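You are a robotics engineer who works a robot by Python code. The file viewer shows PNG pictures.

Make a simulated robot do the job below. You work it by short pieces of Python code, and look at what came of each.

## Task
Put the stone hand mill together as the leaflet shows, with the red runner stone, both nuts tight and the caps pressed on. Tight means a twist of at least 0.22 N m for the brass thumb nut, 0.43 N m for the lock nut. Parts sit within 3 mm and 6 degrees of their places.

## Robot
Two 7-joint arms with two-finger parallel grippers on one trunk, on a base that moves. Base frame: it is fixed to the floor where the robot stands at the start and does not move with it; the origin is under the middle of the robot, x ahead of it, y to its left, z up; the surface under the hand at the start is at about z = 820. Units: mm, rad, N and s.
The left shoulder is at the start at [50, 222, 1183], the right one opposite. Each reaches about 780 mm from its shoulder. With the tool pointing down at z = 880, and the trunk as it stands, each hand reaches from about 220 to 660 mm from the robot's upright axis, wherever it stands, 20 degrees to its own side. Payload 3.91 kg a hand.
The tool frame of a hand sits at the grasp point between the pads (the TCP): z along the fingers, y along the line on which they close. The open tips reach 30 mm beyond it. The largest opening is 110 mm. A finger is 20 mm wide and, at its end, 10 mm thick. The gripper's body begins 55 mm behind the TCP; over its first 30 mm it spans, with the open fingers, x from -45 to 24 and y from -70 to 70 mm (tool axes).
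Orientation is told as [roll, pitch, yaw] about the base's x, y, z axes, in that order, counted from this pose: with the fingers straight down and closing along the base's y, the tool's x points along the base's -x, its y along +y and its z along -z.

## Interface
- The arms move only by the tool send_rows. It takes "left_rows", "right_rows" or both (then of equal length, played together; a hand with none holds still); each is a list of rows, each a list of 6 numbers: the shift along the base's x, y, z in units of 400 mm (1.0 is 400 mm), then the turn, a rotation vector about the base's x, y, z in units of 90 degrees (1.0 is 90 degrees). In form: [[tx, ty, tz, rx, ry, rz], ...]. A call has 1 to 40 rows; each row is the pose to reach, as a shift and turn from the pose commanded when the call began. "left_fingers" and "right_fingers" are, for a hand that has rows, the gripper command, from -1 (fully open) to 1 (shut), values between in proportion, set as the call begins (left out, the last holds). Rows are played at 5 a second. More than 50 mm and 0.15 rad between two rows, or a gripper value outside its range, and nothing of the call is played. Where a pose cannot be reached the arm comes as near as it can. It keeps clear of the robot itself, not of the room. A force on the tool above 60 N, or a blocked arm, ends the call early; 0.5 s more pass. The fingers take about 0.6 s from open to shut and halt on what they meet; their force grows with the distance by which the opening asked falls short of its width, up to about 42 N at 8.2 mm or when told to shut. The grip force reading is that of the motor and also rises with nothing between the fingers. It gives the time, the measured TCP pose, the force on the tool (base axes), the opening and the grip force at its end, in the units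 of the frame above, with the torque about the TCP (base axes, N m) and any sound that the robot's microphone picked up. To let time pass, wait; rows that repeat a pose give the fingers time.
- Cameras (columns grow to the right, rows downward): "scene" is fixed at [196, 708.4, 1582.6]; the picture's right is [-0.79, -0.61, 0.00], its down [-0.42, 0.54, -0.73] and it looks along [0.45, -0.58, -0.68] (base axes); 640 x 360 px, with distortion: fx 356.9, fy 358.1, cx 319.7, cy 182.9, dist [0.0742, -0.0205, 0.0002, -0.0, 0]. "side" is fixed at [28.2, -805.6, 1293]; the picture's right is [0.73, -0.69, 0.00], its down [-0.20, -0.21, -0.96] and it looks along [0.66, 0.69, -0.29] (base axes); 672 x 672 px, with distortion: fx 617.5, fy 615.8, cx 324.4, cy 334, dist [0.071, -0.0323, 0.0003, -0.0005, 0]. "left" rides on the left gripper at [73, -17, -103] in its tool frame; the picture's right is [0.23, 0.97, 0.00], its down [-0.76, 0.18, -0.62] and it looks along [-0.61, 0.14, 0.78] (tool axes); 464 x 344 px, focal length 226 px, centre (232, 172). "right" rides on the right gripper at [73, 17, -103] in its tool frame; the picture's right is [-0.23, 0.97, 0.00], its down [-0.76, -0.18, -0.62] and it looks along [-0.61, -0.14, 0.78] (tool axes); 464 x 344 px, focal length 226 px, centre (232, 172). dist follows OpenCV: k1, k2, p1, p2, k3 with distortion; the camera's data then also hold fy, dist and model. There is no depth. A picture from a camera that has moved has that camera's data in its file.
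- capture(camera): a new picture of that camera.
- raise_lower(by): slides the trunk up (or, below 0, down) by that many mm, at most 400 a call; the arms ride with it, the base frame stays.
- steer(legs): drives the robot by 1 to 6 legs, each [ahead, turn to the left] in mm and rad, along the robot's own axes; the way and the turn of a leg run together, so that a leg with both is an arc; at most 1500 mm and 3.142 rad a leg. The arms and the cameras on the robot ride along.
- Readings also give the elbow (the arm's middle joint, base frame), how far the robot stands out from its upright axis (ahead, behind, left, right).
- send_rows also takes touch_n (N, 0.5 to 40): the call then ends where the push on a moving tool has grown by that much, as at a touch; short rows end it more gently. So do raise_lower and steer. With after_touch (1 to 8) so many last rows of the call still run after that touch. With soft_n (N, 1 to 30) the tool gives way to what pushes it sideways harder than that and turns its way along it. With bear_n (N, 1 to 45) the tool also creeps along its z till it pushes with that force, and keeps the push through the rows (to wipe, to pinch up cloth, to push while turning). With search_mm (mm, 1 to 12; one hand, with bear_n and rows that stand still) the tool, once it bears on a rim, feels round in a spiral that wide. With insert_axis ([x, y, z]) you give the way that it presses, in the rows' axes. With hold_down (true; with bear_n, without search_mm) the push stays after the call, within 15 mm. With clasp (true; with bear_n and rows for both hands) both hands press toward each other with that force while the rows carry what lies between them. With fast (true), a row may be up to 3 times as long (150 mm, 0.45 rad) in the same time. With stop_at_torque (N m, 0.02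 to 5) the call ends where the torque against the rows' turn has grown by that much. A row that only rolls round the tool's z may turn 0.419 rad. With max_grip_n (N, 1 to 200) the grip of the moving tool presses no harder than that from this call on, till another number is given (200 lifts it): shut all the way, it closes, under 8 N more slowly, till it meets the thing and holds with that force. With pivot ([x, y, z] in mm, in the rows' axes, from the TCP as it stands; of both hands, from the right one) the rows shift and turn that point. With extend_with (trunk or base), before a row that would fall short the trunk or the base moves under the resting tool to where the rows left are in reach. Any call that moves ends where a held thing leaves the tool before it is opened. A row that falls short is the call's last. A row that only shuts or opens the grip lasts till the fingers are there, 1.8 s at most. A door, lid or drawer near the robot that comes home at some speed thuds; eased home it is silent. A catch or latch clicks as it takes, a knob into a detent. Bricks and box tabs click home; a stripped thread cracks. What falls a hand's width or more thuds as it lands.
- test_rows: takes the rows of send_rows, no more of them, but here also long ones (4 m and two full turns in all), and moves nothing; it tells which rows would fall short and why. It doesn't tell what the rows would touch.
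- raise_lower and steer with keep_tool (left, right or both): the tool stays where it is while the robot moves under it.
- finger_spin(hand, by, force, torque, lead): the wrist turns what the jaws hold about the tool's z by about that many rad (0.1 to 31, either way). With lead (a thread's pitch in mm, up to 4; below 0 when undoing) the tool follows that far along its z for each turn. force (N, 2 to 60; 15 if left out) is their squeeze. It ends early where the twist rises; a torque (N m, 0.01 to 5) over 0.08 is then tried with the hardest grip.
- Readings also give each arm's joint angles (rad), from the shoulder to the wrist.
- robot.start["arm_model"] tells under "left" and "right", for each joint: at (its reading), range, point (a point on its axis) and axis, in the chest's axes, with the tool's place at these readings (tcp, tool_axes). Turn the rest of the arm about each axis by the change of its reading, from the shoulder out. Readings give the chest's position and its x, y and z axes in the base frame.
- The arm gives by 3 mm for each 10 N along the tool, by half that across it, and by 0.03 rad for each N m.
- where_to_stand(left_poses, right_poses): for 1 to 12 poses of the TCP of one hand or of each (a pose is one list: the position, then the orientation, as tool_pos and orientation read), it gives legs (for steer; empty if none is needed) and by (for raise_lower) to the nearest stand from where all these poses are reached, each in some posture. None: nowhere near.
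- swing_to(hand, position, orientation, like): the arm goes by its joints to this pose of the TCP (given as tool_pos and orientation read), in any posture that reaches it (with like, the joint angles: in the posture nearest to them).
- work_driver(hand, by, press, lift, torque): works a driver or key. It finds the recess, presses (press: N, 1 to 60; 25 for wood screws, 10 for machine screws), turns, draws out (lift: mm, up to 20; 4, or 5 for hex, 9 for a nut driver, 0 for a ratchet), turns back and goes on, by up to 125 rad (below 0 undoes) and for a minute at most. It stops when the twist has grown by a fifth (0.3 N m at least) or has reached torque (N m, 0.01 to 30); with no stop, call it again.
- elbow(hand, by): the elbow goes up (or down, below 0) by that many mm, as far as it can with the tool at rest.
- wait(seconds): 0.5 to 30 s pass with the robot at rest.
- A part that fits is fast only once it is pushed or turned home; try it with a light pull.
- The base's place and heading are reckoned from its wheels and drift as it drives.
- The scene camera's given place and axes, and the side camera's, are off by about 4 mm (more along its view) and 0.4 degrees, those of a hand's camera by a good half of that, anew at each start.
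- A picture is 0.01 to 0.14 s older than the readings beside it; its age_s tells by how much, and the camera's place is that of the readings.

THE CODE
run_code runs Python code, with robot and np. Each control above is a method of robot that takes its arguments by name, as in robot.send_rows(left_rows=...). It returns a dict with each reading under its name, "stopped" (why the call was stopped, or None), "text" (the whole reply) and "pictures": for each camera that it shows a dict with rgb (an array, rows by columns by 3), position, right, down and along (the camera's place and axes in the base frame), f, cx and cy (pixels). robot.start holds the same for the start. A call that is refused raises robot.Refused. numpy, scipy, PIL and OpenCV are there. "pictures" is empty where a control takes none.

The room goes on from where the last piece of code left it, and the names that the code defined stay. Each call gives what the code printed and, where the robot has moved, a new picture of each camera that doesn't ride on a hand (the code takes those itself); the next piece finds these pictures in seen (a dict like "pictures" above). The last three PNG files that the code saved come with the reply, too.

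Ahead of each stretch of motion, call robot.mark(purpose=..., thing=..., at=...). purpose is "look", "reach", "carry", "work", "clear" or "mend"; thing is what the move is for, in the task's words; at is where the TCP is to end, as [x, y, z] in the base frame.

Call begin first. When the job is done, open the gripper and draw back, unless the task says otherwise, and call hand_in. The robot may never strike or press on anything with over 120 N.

Request:
begin()

```text
The code runs in /workdir/runs/start0.
t: 0.0
left_tool_pos: [285.0, 285.6, 1202.4]
left_orientation: [0.001, 0.0, -0.001]
left_ft_force: [0.0, -0.7, -0.9]
left_ft_torque: [-0.02, -0.03, 0.01]
left_opening: 109.9
left_gripper_force: 0.0
left_joint angles: [-0.042, 2.093, 0.611, 2.121, -0.833, 1.705, -2.361]
left_elbow: [73.3, 471.1, 1340.8]
right_tool_pos: [453.0, -32.2, 1152.7]
right_orientation: [0.0, -0.001, 0.0]
right_ft_force: [-0.3, 0.3, -0.1]
right_ft_torque: [0.01, 0.0, 0.0]
right_opening: 110.1
right_gripper_force: 0.0
right_joint angles: [1.831, 0.267, -1.4, 1.405, -1.354, 1.843, -1.953]
right_elbow: [329.8, -282.1, 1262.6]
trunk travel left (down, up): [-425.0, 57.0]
robot x, y, heading: [-2.2, -1.5, 0.002]
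stands out: [498.0, 293.0, 548.0, 347.0]
chest position: [0.0, 0.4, 1183.3]
chest axes: [[1.0, 0.0, 0.0], [0.0, 1.0, 0.0], [0.0, 0.0, 1.0]]
at 0 s; pictures: scene, side
```

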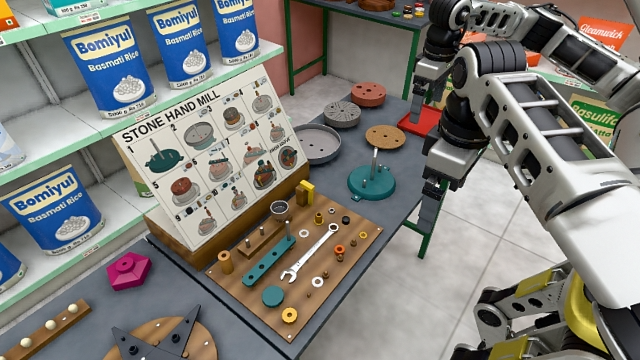

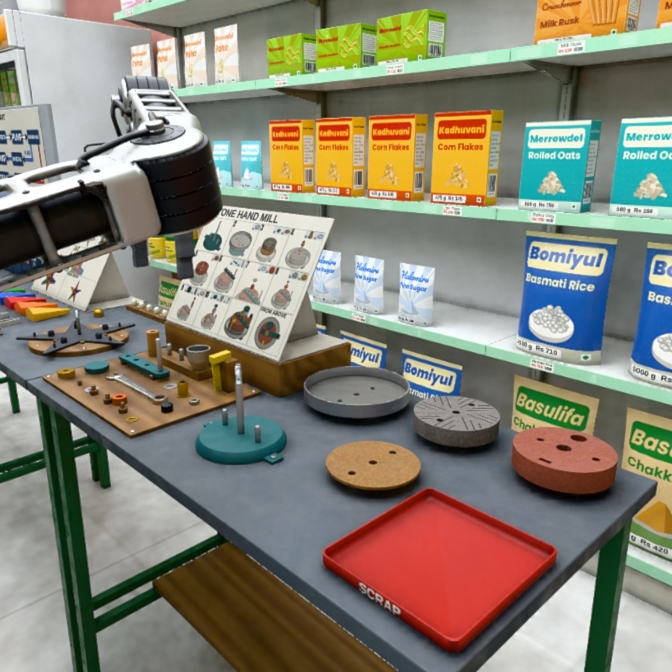

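```python
import cv2, os
from PIL import Image
print(robot.start.keys())
print(robot.start['text'] if 'text' in robot.start else '')
print(robot.start['arm_model'])
def save(name, rgb, scale=1, crop=None):
    im = rgb if crop is None else rgb[crop[1]:crop[3], crop[0]:crop[2]]
    if scale!=1: im = cv2.resize(im, None, fx=scale, fy=scale, interpolation=cv2.INTER_CUBIC)
    Image.fromarray(im).save(name)
L0=robot.capture(camera='left'); R0=robot.capture(camera='right')
print(L0.keys()); print({k:v for k,v in L0['pictures']['left'].items() if k!='rgb'})
save('l.png', L0['pictures']['left']['rgb'],2); save('r.png', R0['pictures']['right']['rgb'],2)
S0=robot.start['pictures']
print({k:v for k,v in S0['scene'].items() if k!='rgb'})
print({k:v for k,v in S0['side'].items() if k!='rgb'})
save('sc.png', S0['scene']['rgb'],5,(100,50,320,270))
```

```text
dict_keys(['stopped', 'text', 't', 'left_tool_pos', 'left_orientation', 'left_ft_force', 'left_ft_torque', 'left_opening', 'left_gripper_force', 'left_joint angles', 'left_elbow', 'right_tool_pos', 'right_orientation', 'right_ft_force', 'right_ft_torque', 'right_opening', 'right_gripper_force', 'right_joint angles', 'right_elbow', 'trunk travel left (down, up)', 'robot x, y, heading', 'stands out', 'chest position', 'chest axes', 'pictures', 'arm_model'])
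t: 0.0
left_tool_pos: [285.0, 285.6, 1202.4]
left_orientation: [0.001, 0.0, -0.001]
left_ft_force: [0.0, -0.7, -0.9]
left_ft_torque: [-0.02, -0.03, 0.01]
left_opening: 109.9
left_gripper_force: 0.0
left_joint angles: [-0.042, 2.093, 0.611, 2.121, -0.833, 1.705, -2.361]
left_elbow: [73.3, 471.1, 1340.8]
right_tool_pos: [453.0, -32.2, 1152.7]
right_orientation: [0.0, -0.001, 0.0]
right_ft_force: [-0.3, 0.3, -0.1]
right_ft_torque: [0.01, 0.0, 0.0]
right_opening: 110.1
right_gripper_force: 0.0
right_joint angles: [1.831, 0.267, -1.4, 1.405, -1.354, 1.843, -1.953]
right_elbow: [329.8, -282.1, 1262.6]
trunk travel left (down, up): [-425.0, 57.0]
robot x, y, heading: [-2.2, -1.5, 0.002]
stands out: [498.0, 293.0, 548.0, 347.0]
chest position: [0.0, 0.4, 1183.3]
chest axes: [[1.0, 0.0, 0.0], [0.0, 1.0, 0.0], [0.0, 0.0, 1.0]]
{'left': {'at': [-0.04189, 2.09335, 0.61069, 2.12023, -0.83235, 1.70484, -2.36213], 'range': [[-1.15192, 2.96706], [-0.40143, 2.56563], [-2.56563, 2.56563], [0.03491, 2.51327], [-2.86234, 2.86234], [-2.00713, 2.00713], [-3.00197, 3.00197]], 'point': [[50.0, 157.8, 0.0], [50.0, 222.2, 0.0], [51.9, 299.6, 44.5], [73.0, 474.4, 157.6], [147.1, 422.0, 183.3], [285.1, 285.6, 209.5], [285.1, 285.5, 154.5]], 'axis': [[0.0, -1.0, 0.0], [0.9991, 0.0, -0.042], [-0.0209, -0.8666, -0.4986], [0.5432, 0.4088, -0.7334], [-0.7049, 0.6966, -0.1338], [0.703, 0.7112, -0.0007], [0.0004, 0.0006, 1.0]], 'slides': [False, False, False, False, False, False, False], 'tcp': [285.1, 285.5, 19.5], 'tool_axes': [[-1.0, 0.0001, 0.0004], [0.0001, 1.0, -0.0006], [-0.0004, -0.0006, -1.0]]}, 'right': {'at': [1.8312, 0.26756, -1.4001, 1.40499, -1.35455, 1.84289, -1.95285], 'range': [[-1.15192, 2.96706], [-0.40143, 2.56563], [-2.56563, 2.56563], [0.03491, 2.51327], [-2.86234, 2.86234], [-2.00713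, 2.00713], [-3.00197, 3.00197]], 'point': [[50.0, -157.8, 0.0], [50.0, -222.2, 0.0], [133.2, -245.8, 22.2], [331.5, -281.9, 78.5], [382.3, -207.9, 107.5], [452.6, -32.9, 160.2], [452.6, -32.9, 105.2]], 'axis': [[0.0, -1.0, 0.0], [0.2575, 0.0, -0.9663], [0.9319, -0.2644, 0.2483], [-0.2972, -0.1639, 0.9407], [0.359, 0.8937, 0.2691], [-0.9279, 0.3728, -0.0001], [0.0003, 0.0003, -1.0]], 'slides': [False, False, False, False, False, False, False], 'tcp': [452.6, -32.8, -29.8], 'tool_axes': [[-1.0, -0.0001, -0.0003], [-0.0001, 1.0, 0.0003], [0.0003, 0.0003, -1.0]]}}
dict_keys(['stopped', 'text', 'taken', 'pictures'])
{'position': array([ 213.3,  269. , 1305.4]), 'right': array([-2.262e-01,  9.741e-01, -5.000e-04]), 'down': array([0.7618, 0.1771, 0.6232]), 'along': array([ 0.6072,  0.1405, -0.7821]), 'f': 225.7, 'cx': 232.0, 'cy': 172.0, 'age_s': 0.035}
{'position': array([ 196. ,  708.4, 1582.6]), 'right': array([-0.7903, -0.6127,  0.    ]), 'down': array([-0.4166,  0.5373, -0.7333]), 'along': array([ 0.4493, -0.5796, -0.6799]), 'f': 356.9, 'cx': 319.7, 'cy': 182.9, 'fy': 358.1, 'dist': array([ 0.0742, -0.0205,  0.0002, -0.    ,  0.    ]), 'model': 'radial', 'age_s': 0.052}
{'position': array([  28.2, -805.6, 1293. ]), 'right': array([ 0.7264, -0.6873,  0.    ]), 'down': array([-0.2016, -0.2131, -0.956 ]), 'along': array([ 0.657 ,  0.6944, -0.2934]), 'f': 617.5, 'cx': 324.4, 'cy': 334.0, 'fy': 615.8, 'dist': array([ 0.071 , -0.0323,  0.0003, -0.0005,  0.    ]), 'model': 'radial', 'age_s': 0.079}
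at 0 s; pictures: l.png, r.png, sc.png
```

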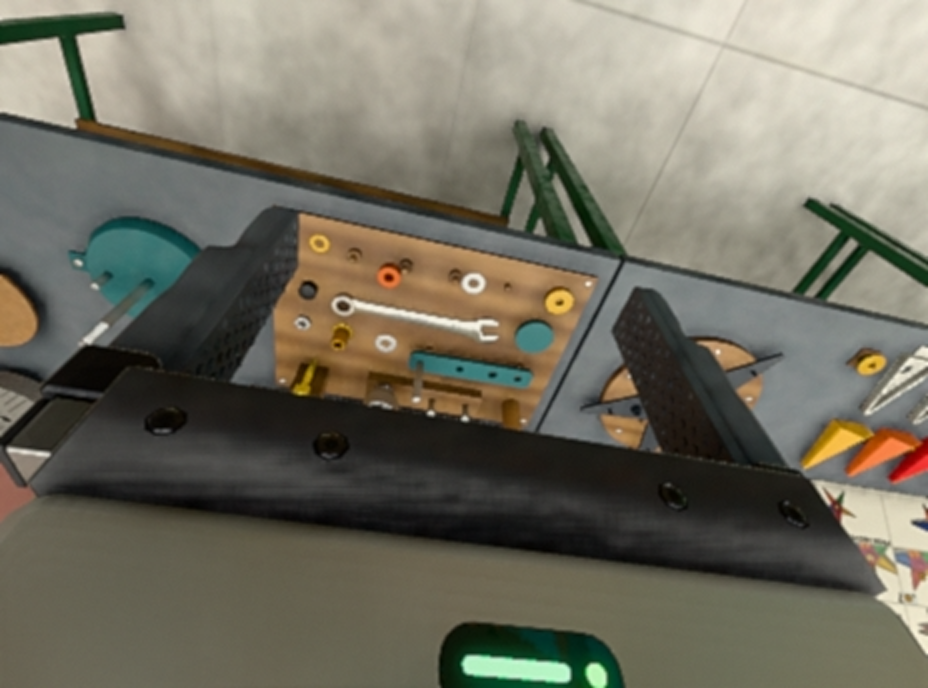

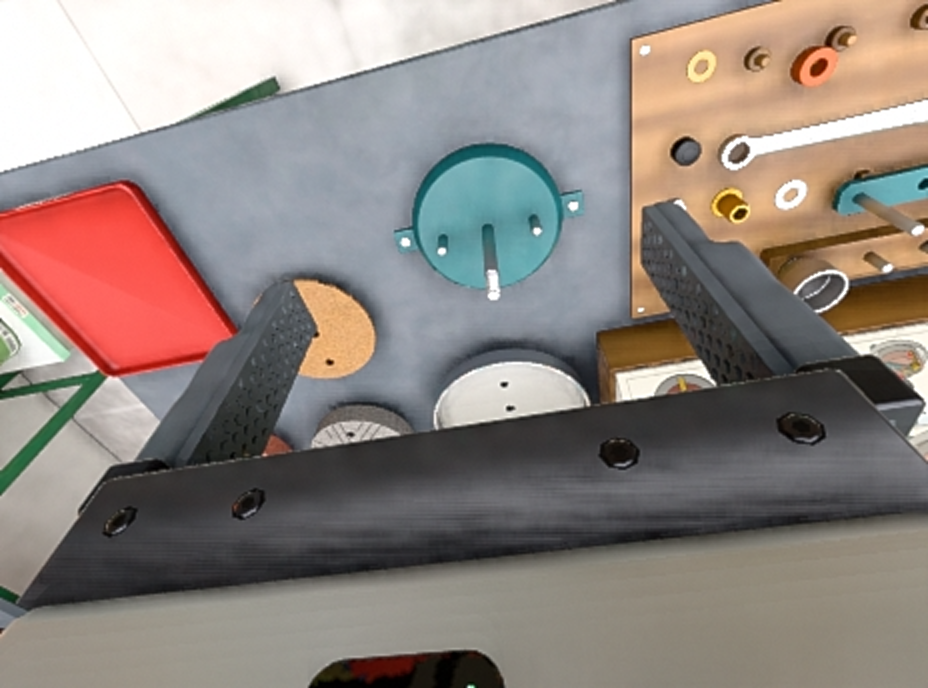

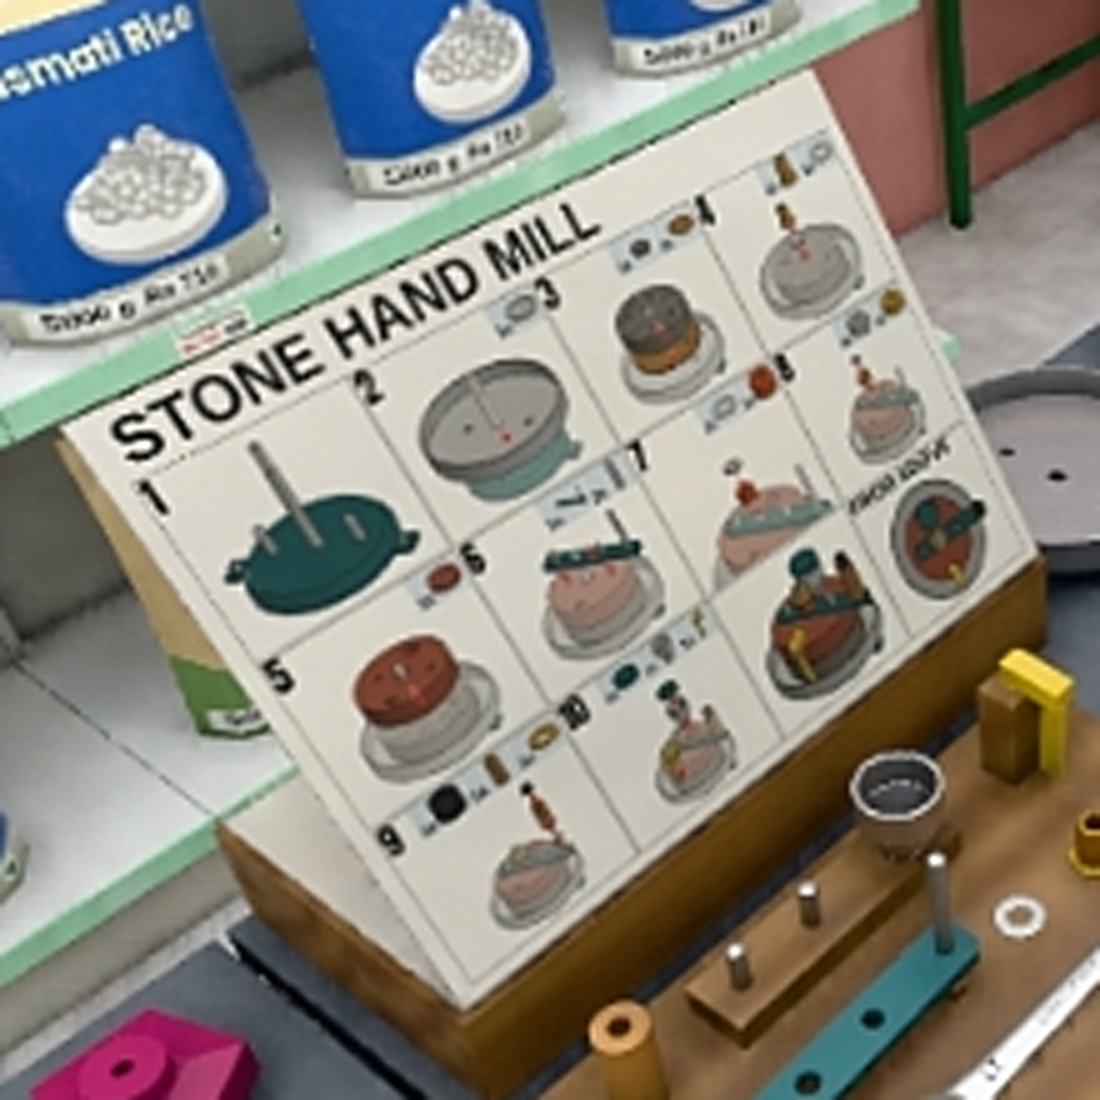

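```python
save('a.png', S0['scene']['rgb'],5,(195,170,395,350))
save('b.png', S0['side']['rgb'],4,(30,190,360,470))
save('c.png', S0['side']['rgb'],3,(280,350,660,660))
```

```text
at 0 s; pictures: a.png, b.png, c.png
```

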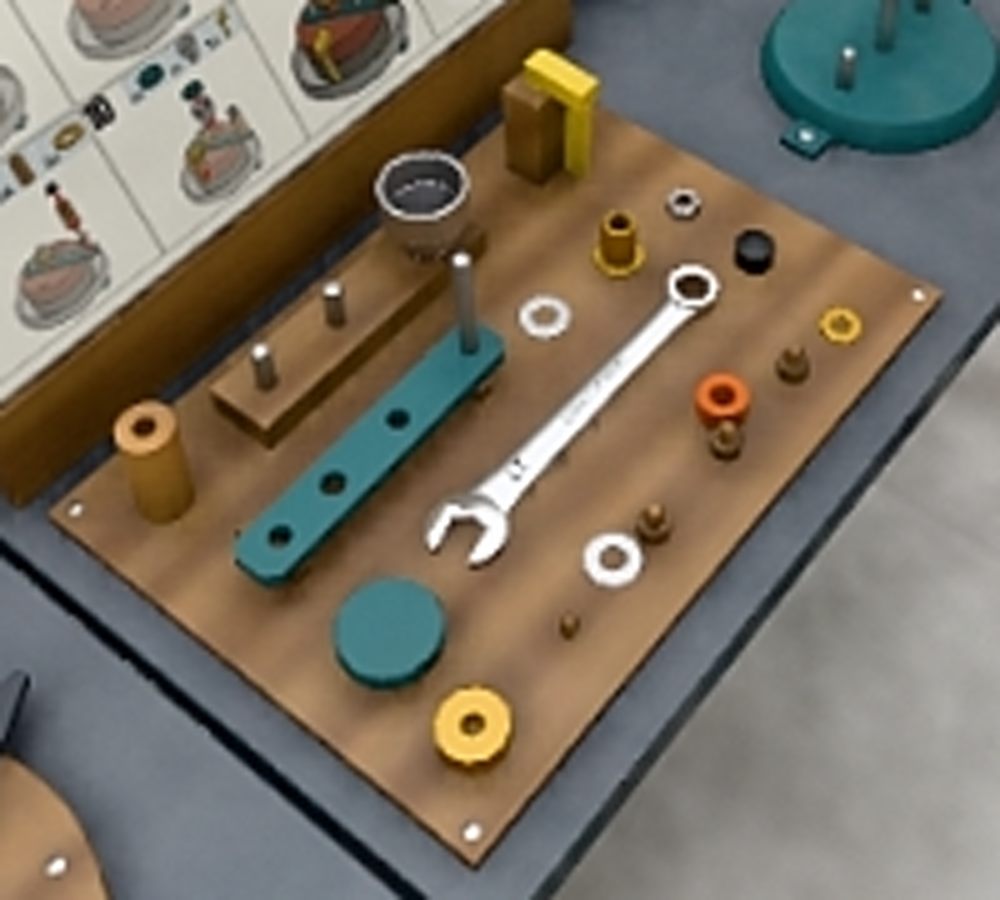

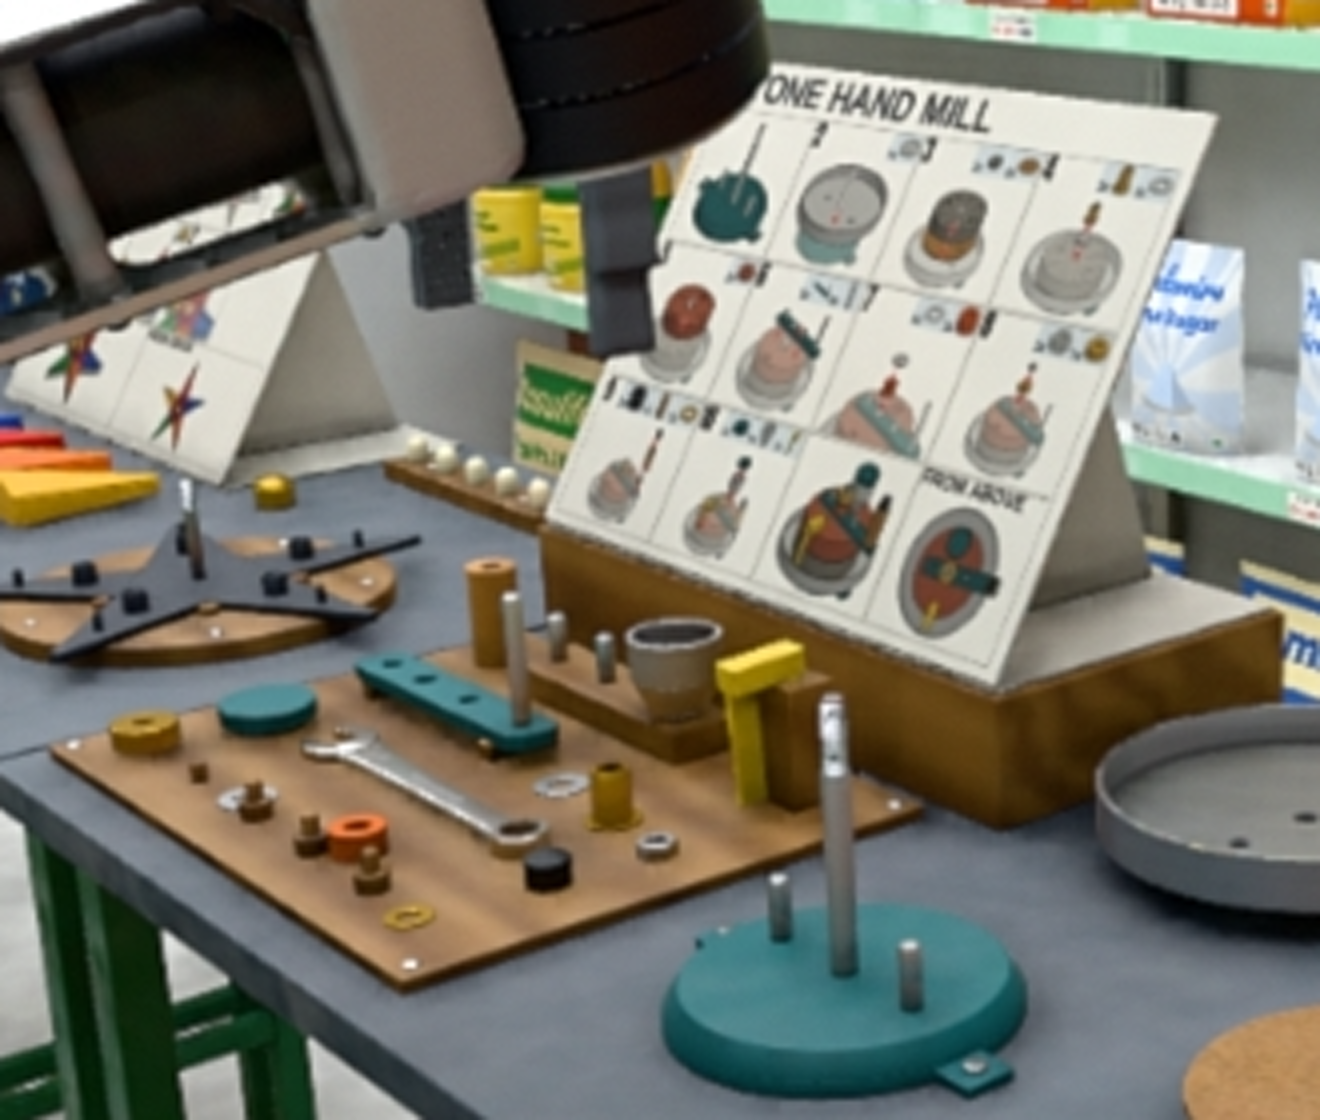

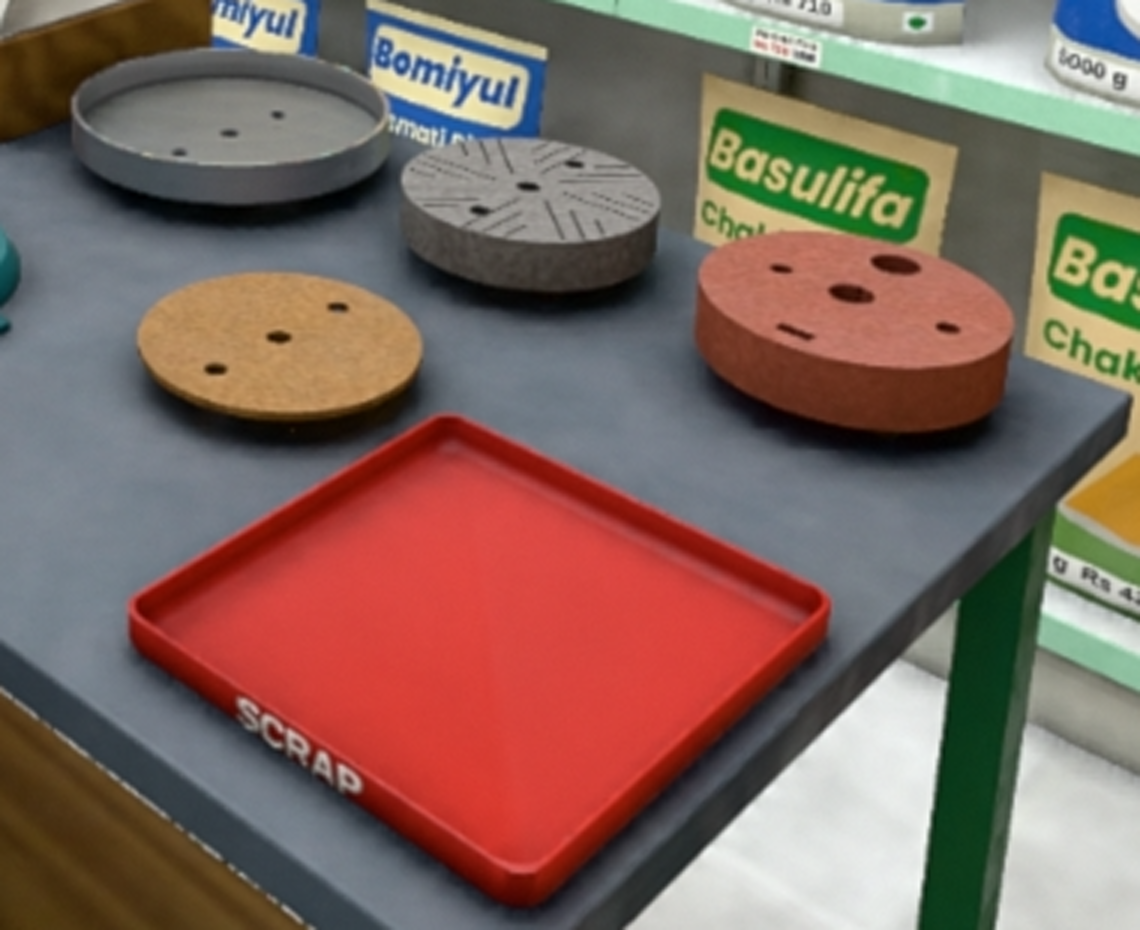

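```python
from scipy.spatial.transform import Rotation as Rot
from scipy.optimize import least_squares
np.set_printoptions(precision=2, suppress=True, linewidth=160)
def Rcam(c):
    R=np.array([c['right'],c['down'],c['along']],float)
    u,s,vt=np.linalg.svd(R); return u@vt
def Kd(c):
    K=np.array([[c['f'],0,c['cx']],[0,c.get('fy',c['f']),c['cy']],[0,0,1.]])
    return K, np.array(c.get('dist',np.zeros(5)),float)
def proj(c,P):
    P=np.asarray(P,float); sh=P.shape[:-1]
    X=(P.reshape(-1,3)-c['position'])@Rcam(c).T
    K,d=Kd(c)
    x=X[:,0]/X[:,2]; y=X[:,1]/X[:,2]; r2=x*x+y*y
    k=1+d[0]*r2+d[1]*r2**2+d[4]*r2**3
    xd=x*k+2*d[2]*x*y+d[3]*(r2+2*x*x); yd=y*k+d[2]*(r2+2*y*y)+2*d[3]*x*y
    return np.stack([K[0,0]*xd+K[0,2],K[1,1]*yd+K[1,2]],-1).reshape(sh+(2,))
def ray(c,uv):
    K,d=Kd(c)
    p=cv2.undistortPoints(np.array(uv,float).reshape(-1,1,2),K,d).reshape(-1,2)
    v=np.c_[p,np.ones(len(p))]@Rcam(c)
    v/=np.linalg.norm(v,axis=1,keepdims=True)
    return v[0] if np.ndim(uv)==1 else v
def atz(c,uv,z):
    v=ray(c,uv); t=(z-c['position'][2])/v[...,2]
    return c['position']+v*np.asarray(t)[...,None]
def tri(*obs):
    A=np.zeros((3,3)); b=np.zeros(3)
    for c,uv in obs:
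        v=ray(c,uv); M=np.eye(3)-np.outer(v,v); A+=M; b+=M@c['position']
    P=np.linalg.solve(A,b)
    return P,[np.round(proj(c,P)-np.array(uv),1) for c,uv in obs]
def ortho(c,x0,x1,y0,y1,z,s=4,grid=None):
    # top view: up = +x, left = +y
    xs=np.arange(x1,x0,-1/s); ys=np.arange(y1,y0,-1/s)
    X,Y=np.meshgrid(xs,ys,indexing='ij')
    uv=proj(c,np.stack([X,Y,np.full_like(X,z)],-1)).astype(np.float32)
    im=cv2.remap(c['rgb'],uv[...,0],uv[...,1],cv2.INTER_CUBIC)
    if grid:
        im=im.copy()
        for gx in np.arange(np.ceil(x0/grid)*grid,x1,grid):
            r=int(round((x1-gx)*s)); cv2.line(im,(0,r),(12,r),(255,0,255),1); cv2.putText(im,str(int(gx)),(14,r+4),0,0.4,(255,0,255),1)
            for gy in np.arange(np.ceil(y0/grid)*grid,y1,grid):
                q=int(round((y1-gy)*s)); cv2.drawMarker(im,(q,r),(255,0,255),cv2.MARKER_CROSS,5,1)
        for gy in np.arange(np.ceil(y0/grid)*grid,y1,grid):
            q=int(round((y1-gy)*s)); cv2.line(im,(q,0),(q,12),(255,0,255),1); cv2.putText(im,str(int(gy)),(q-12,24),0,0.4,(255,0,255),1)
    return im
SC=S0['scene']; SD=S0['side']; CL0=L0['pictures']['left']; CR0=R0['pictures']['right']
def z2(u,v,s,x0,y0): return ((u+0.5)/s-0.5+x0,(v+0.5)/s-0.5+y0)
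# leaflet corners
for n,a,b in [('TR',z2(810,70,5,100,50),z2(1216,115,4,30,190)),('BL',z2(465,1005,5,100,50),z2(547,520,4,30,190)),('BR',z2(1037,555,5,100,50),z2(998,688,4,30,190))]:
    print(n,tri((SC,a),(SD,b)))
for n,a,b in [('screw1',z2(918,295,5,195,170),z2(409,965,4,30,190)),('screw2',z2(472,832,5,195,170),z2(72,744,4,30,190)),('post top',z2(462,260,5,195,170),z2(512,596,4,30,190)),('grip top',z2(146,427,5,195,170),z2(490,567,4,30,190)),('hopper top',z2(422,187,5,195,170),z2(674,634,4,30,190)),('bush top',z2(619,222,5,195,170),z2(611,767,4,30,190))]:
    print(n,tri((SC,a),(SD,b)))
Image.fromarray(ortho(SC,250,750,-550,450,820,1.3,50)).save('a.png')
Image.fromarray(ortho(CR0,250,750,-550,450,820,1.3,50)).save('b.png')
Image.fromarray(ortho(SD,250,750,-550,450,820,1.3,50)).save('c.png')
```

```text
TR (array([ 885.62,   72.65, 1156.75]), [array([0.2, 1.1]), array([ 0.6, -1.3])])
BL (array([737.57, 488.4 , 894.42]), [array([0.9, 1.8]), array([ 1.4, -1.4])])
BR (array([738.52,  69.54, 894.56]), [array([0.4, 0.9]), array([ 0.9, -1.2])])
screw1 (array([453.32, 113.8 , 828.46]), [array([0.7, 1. ]), array([ 1.6, -1.2])])
screw2 (array([452.48, 479.74, 827.63]), [array([0.9, 1.4]), array([ 1.5, -0.8])])
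post top (array([611.42, 301.01, 915.62]), [array([0.6, 1.1]), array([ 1.1, -1. ])])
grip top (array([678.03, 449.37, 885.33]), [array([0.8, 1.5]), array([ 1.3, -1.2])])
hopper top (array([678.49, 260.06, 889.71]), [array([0.5, 1. ]), array([ 1., -1.])])
bush top (array([598.63, 192.22, 856.73]), [array([0.6, 1. ]), array([ 1.2, -1.1])])
at 0 s; pictures: a.png, b.png, c.png
```

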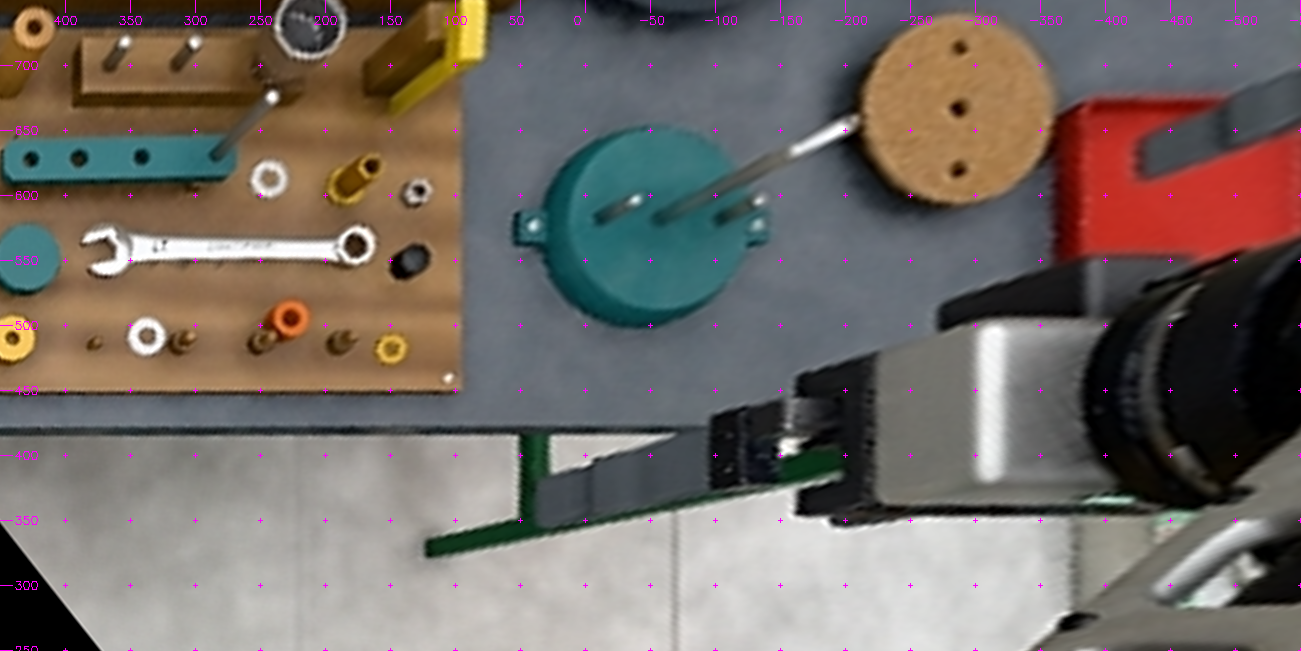

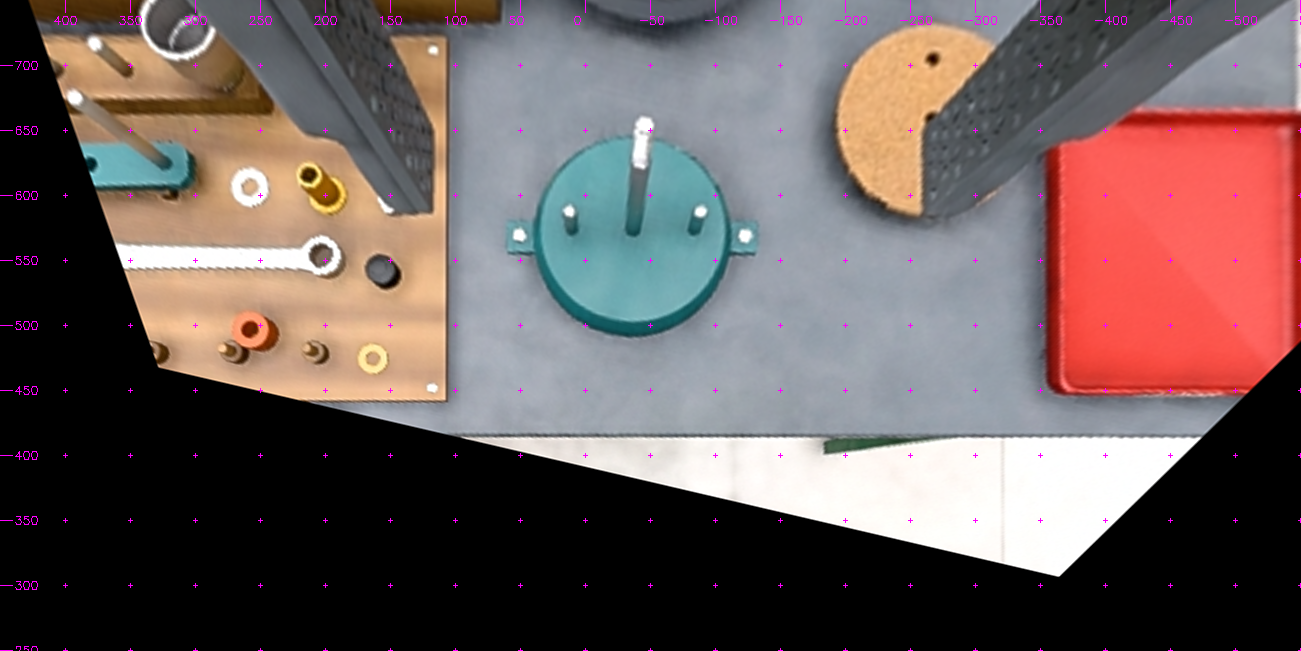

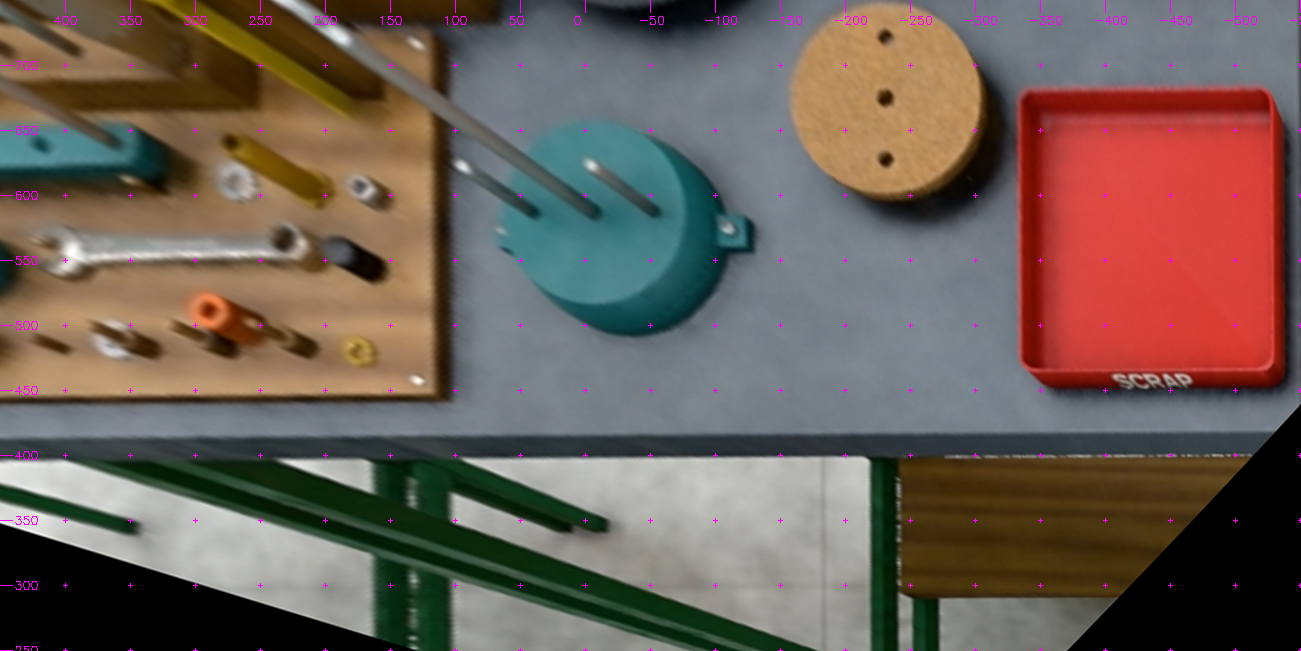

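```python
def plane_view(c,O,U,V,w,h,s):
    u=np.arange(0,w,1/s); v=np.arange(0,h,1/s)
    P=O+u[None,:,None]*U+v[:,None,None]*V
    uv=proj(c,P).astype(np.float32)
    return cv2.remap(c['rgb'],uv[...,0],uv[...,1],cv2.INTER_LANCZOS4)
LV=np.array([738-885.6,0,894.5-1156.7]); LH=np.linalg.norm(LV); LV/=LH
LO=np.array([885.6,489,1156.7]); LU=np.array([0,-1.,0])
def avg(cam,n=8):
    ps=[robot.capture(camera=cam)['pictures'][cam] for i in range(n)]
    c=dict(ps[-1]); c['rgb']=np.mean([p['rgb'].astype(float) for p in ps],0).round().astype(np.uint8); return c
SCa=avg('scene'); SDa=avg('side')
print(np.abs(SCa['rgb'].astype(int)-SC['rgb']).mean())
Image.fromarray(plane_view(SCa,LO,LU,LV,420,LH,3.2)).save('a.png')
Image.fromarray(plane_view(SDa,LO,LU,LV,420,LH,3.2)).save('b.png')
Image.fromarray(np.vstack([ortho(SCa,550,950,-600,100,850,1.5,50),ortho(SDa,550,950,-600,100,850,1.5,50)])).save('c.png')
```

```text
0.6194097222222222
at 0 s; pictures: a.png, b.png, c.png
```

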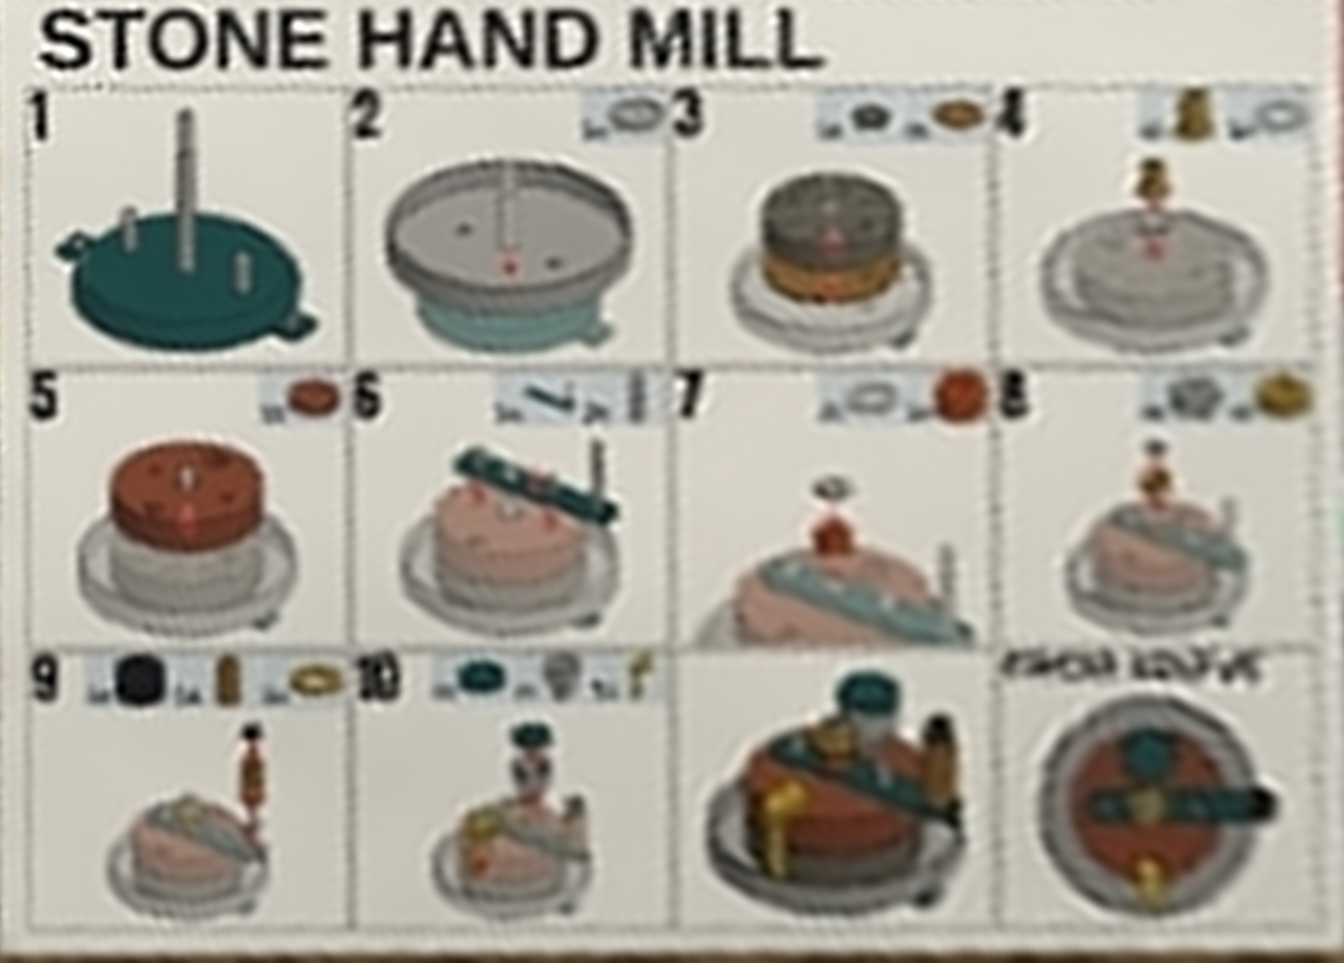

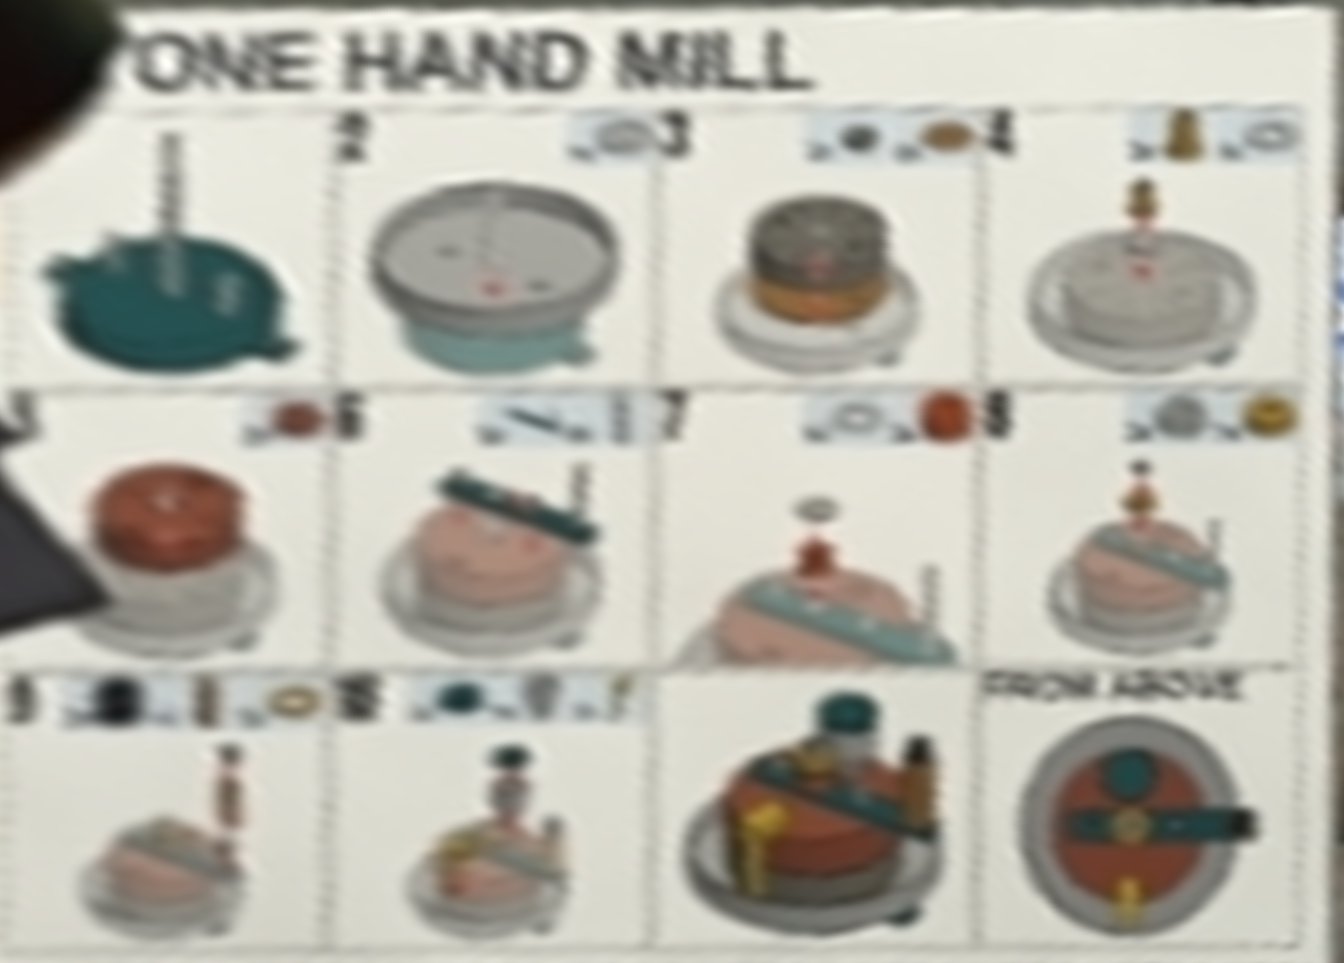

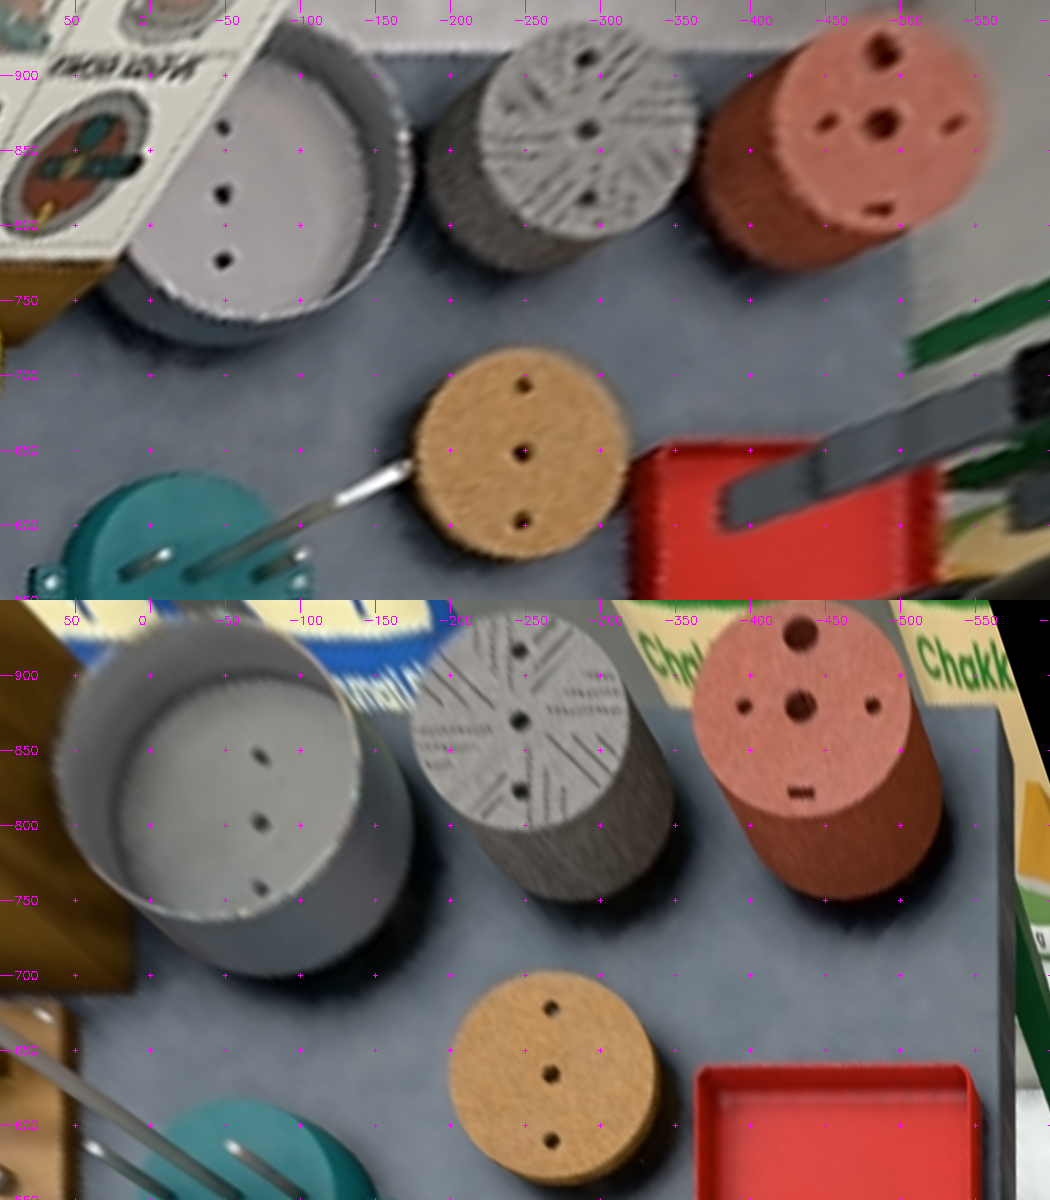

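```python
def o2w(col,row,x1,y1,s,z): return np.array([x1-row/s,y1-col/s,z])
pairs={'tray c':((223,194),(261,822-600)),'tray far':((223,127),(261,756-600)),'tray near':((224,260),(261,888-600)),
'cork c':((522,452),(551,1074-600)),'cork far':((524,385),(551,1008-600)),'cork near':((522,521),(551,1141-600)),
'bed c':((588,130),(519,720-600)),'bed far':((587,59),(519,651-600)),'bed near':((589,198),(520,791-600)),
'run c':((882,124),(800,706-600)),'run feed':((884,52),(800,633-600)),'run slot':((879,209),(801,793-600)),'run L':((826,123),(744,706-600)),'run R':((954,124),(873,706-600))}
for k,(a,b) in pairs.items():
    ua=proj(SC,o2w(*a,950,100,1.5,850)); ub=proj(SD,o2w(*b,950,100,1.5,850))
    print(k,tri((SC,ua),(SD,ub)))
save('a.png',SDa['rgb'],6,(400,385,630,515))
save('b.png',SDa['rgb'],6,(185,355,430,505))
save('c.png',SCa['rgb'],8,(290,75,415,210))
```

```text
tray c (array([824.6 , -55.2 , 840.62]), [array([0.3, 0.9]), array([ 1. , -1.4])])
tray far (array([869.74, -55.15, 840.63]), [array([0.3, 0.9]), array([ 0.9, -1.3])])
tray near (array([779.58, -55.39, 840.86]), [array([0.4, 1. ]), array([ 1.2, -1.5])])
cork c (array([ 650.32, -255.35,  841.75]), [array([0.4, 0.8]), array([ 1.3, -1.6])])
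cork far (array([ 694.89, -255.77,  842.25]), [array([0.3, 0.8]), array([ 1.3, -1.7])])
cork near (array([ 604.13, -255.67,  841.81]), [array([0.4, 0.7]), array([ 1.3, -1.5])])
bed c (array([ 844.06, -264.99,  866.93]), [array([0.2, 0.8]), array([ 1. , -1.5])])
bed far (array([ 890.  , -264.24,  866.61]), [array([0.3, 0.9]), array([ 1.1, -1.6])])
bed near (array([ 799.37, -265.21,  866.84]), [array([0.3, 0.9]), array([ 1.2, -1.8])])
run c (array([ 844.73, -449.64,  870.94]), [array([0.2, 0.7]), array([ 1. , -1.5])])
run feed (array([ 890.65, -449.95,  871.4 ]), [array([0.2, 0.7]), array([ 1. , -1.6])])
run slot (array([ 790.76, -449.53,  869.95]), [array([0.2, 0.6]), array([ 1. , -1.5])])
run L (array([ 845.39, -413.64,  870.73]), [array([0.2, 0.7]), array([ 1. , -1.6])])
run R (array([ 844.81, -496.21,  870.89]), [array([0.2, 0.7]), array([ 1. , -1.6])])
at 0 s; pictures: a.png, b.png, c.png
```

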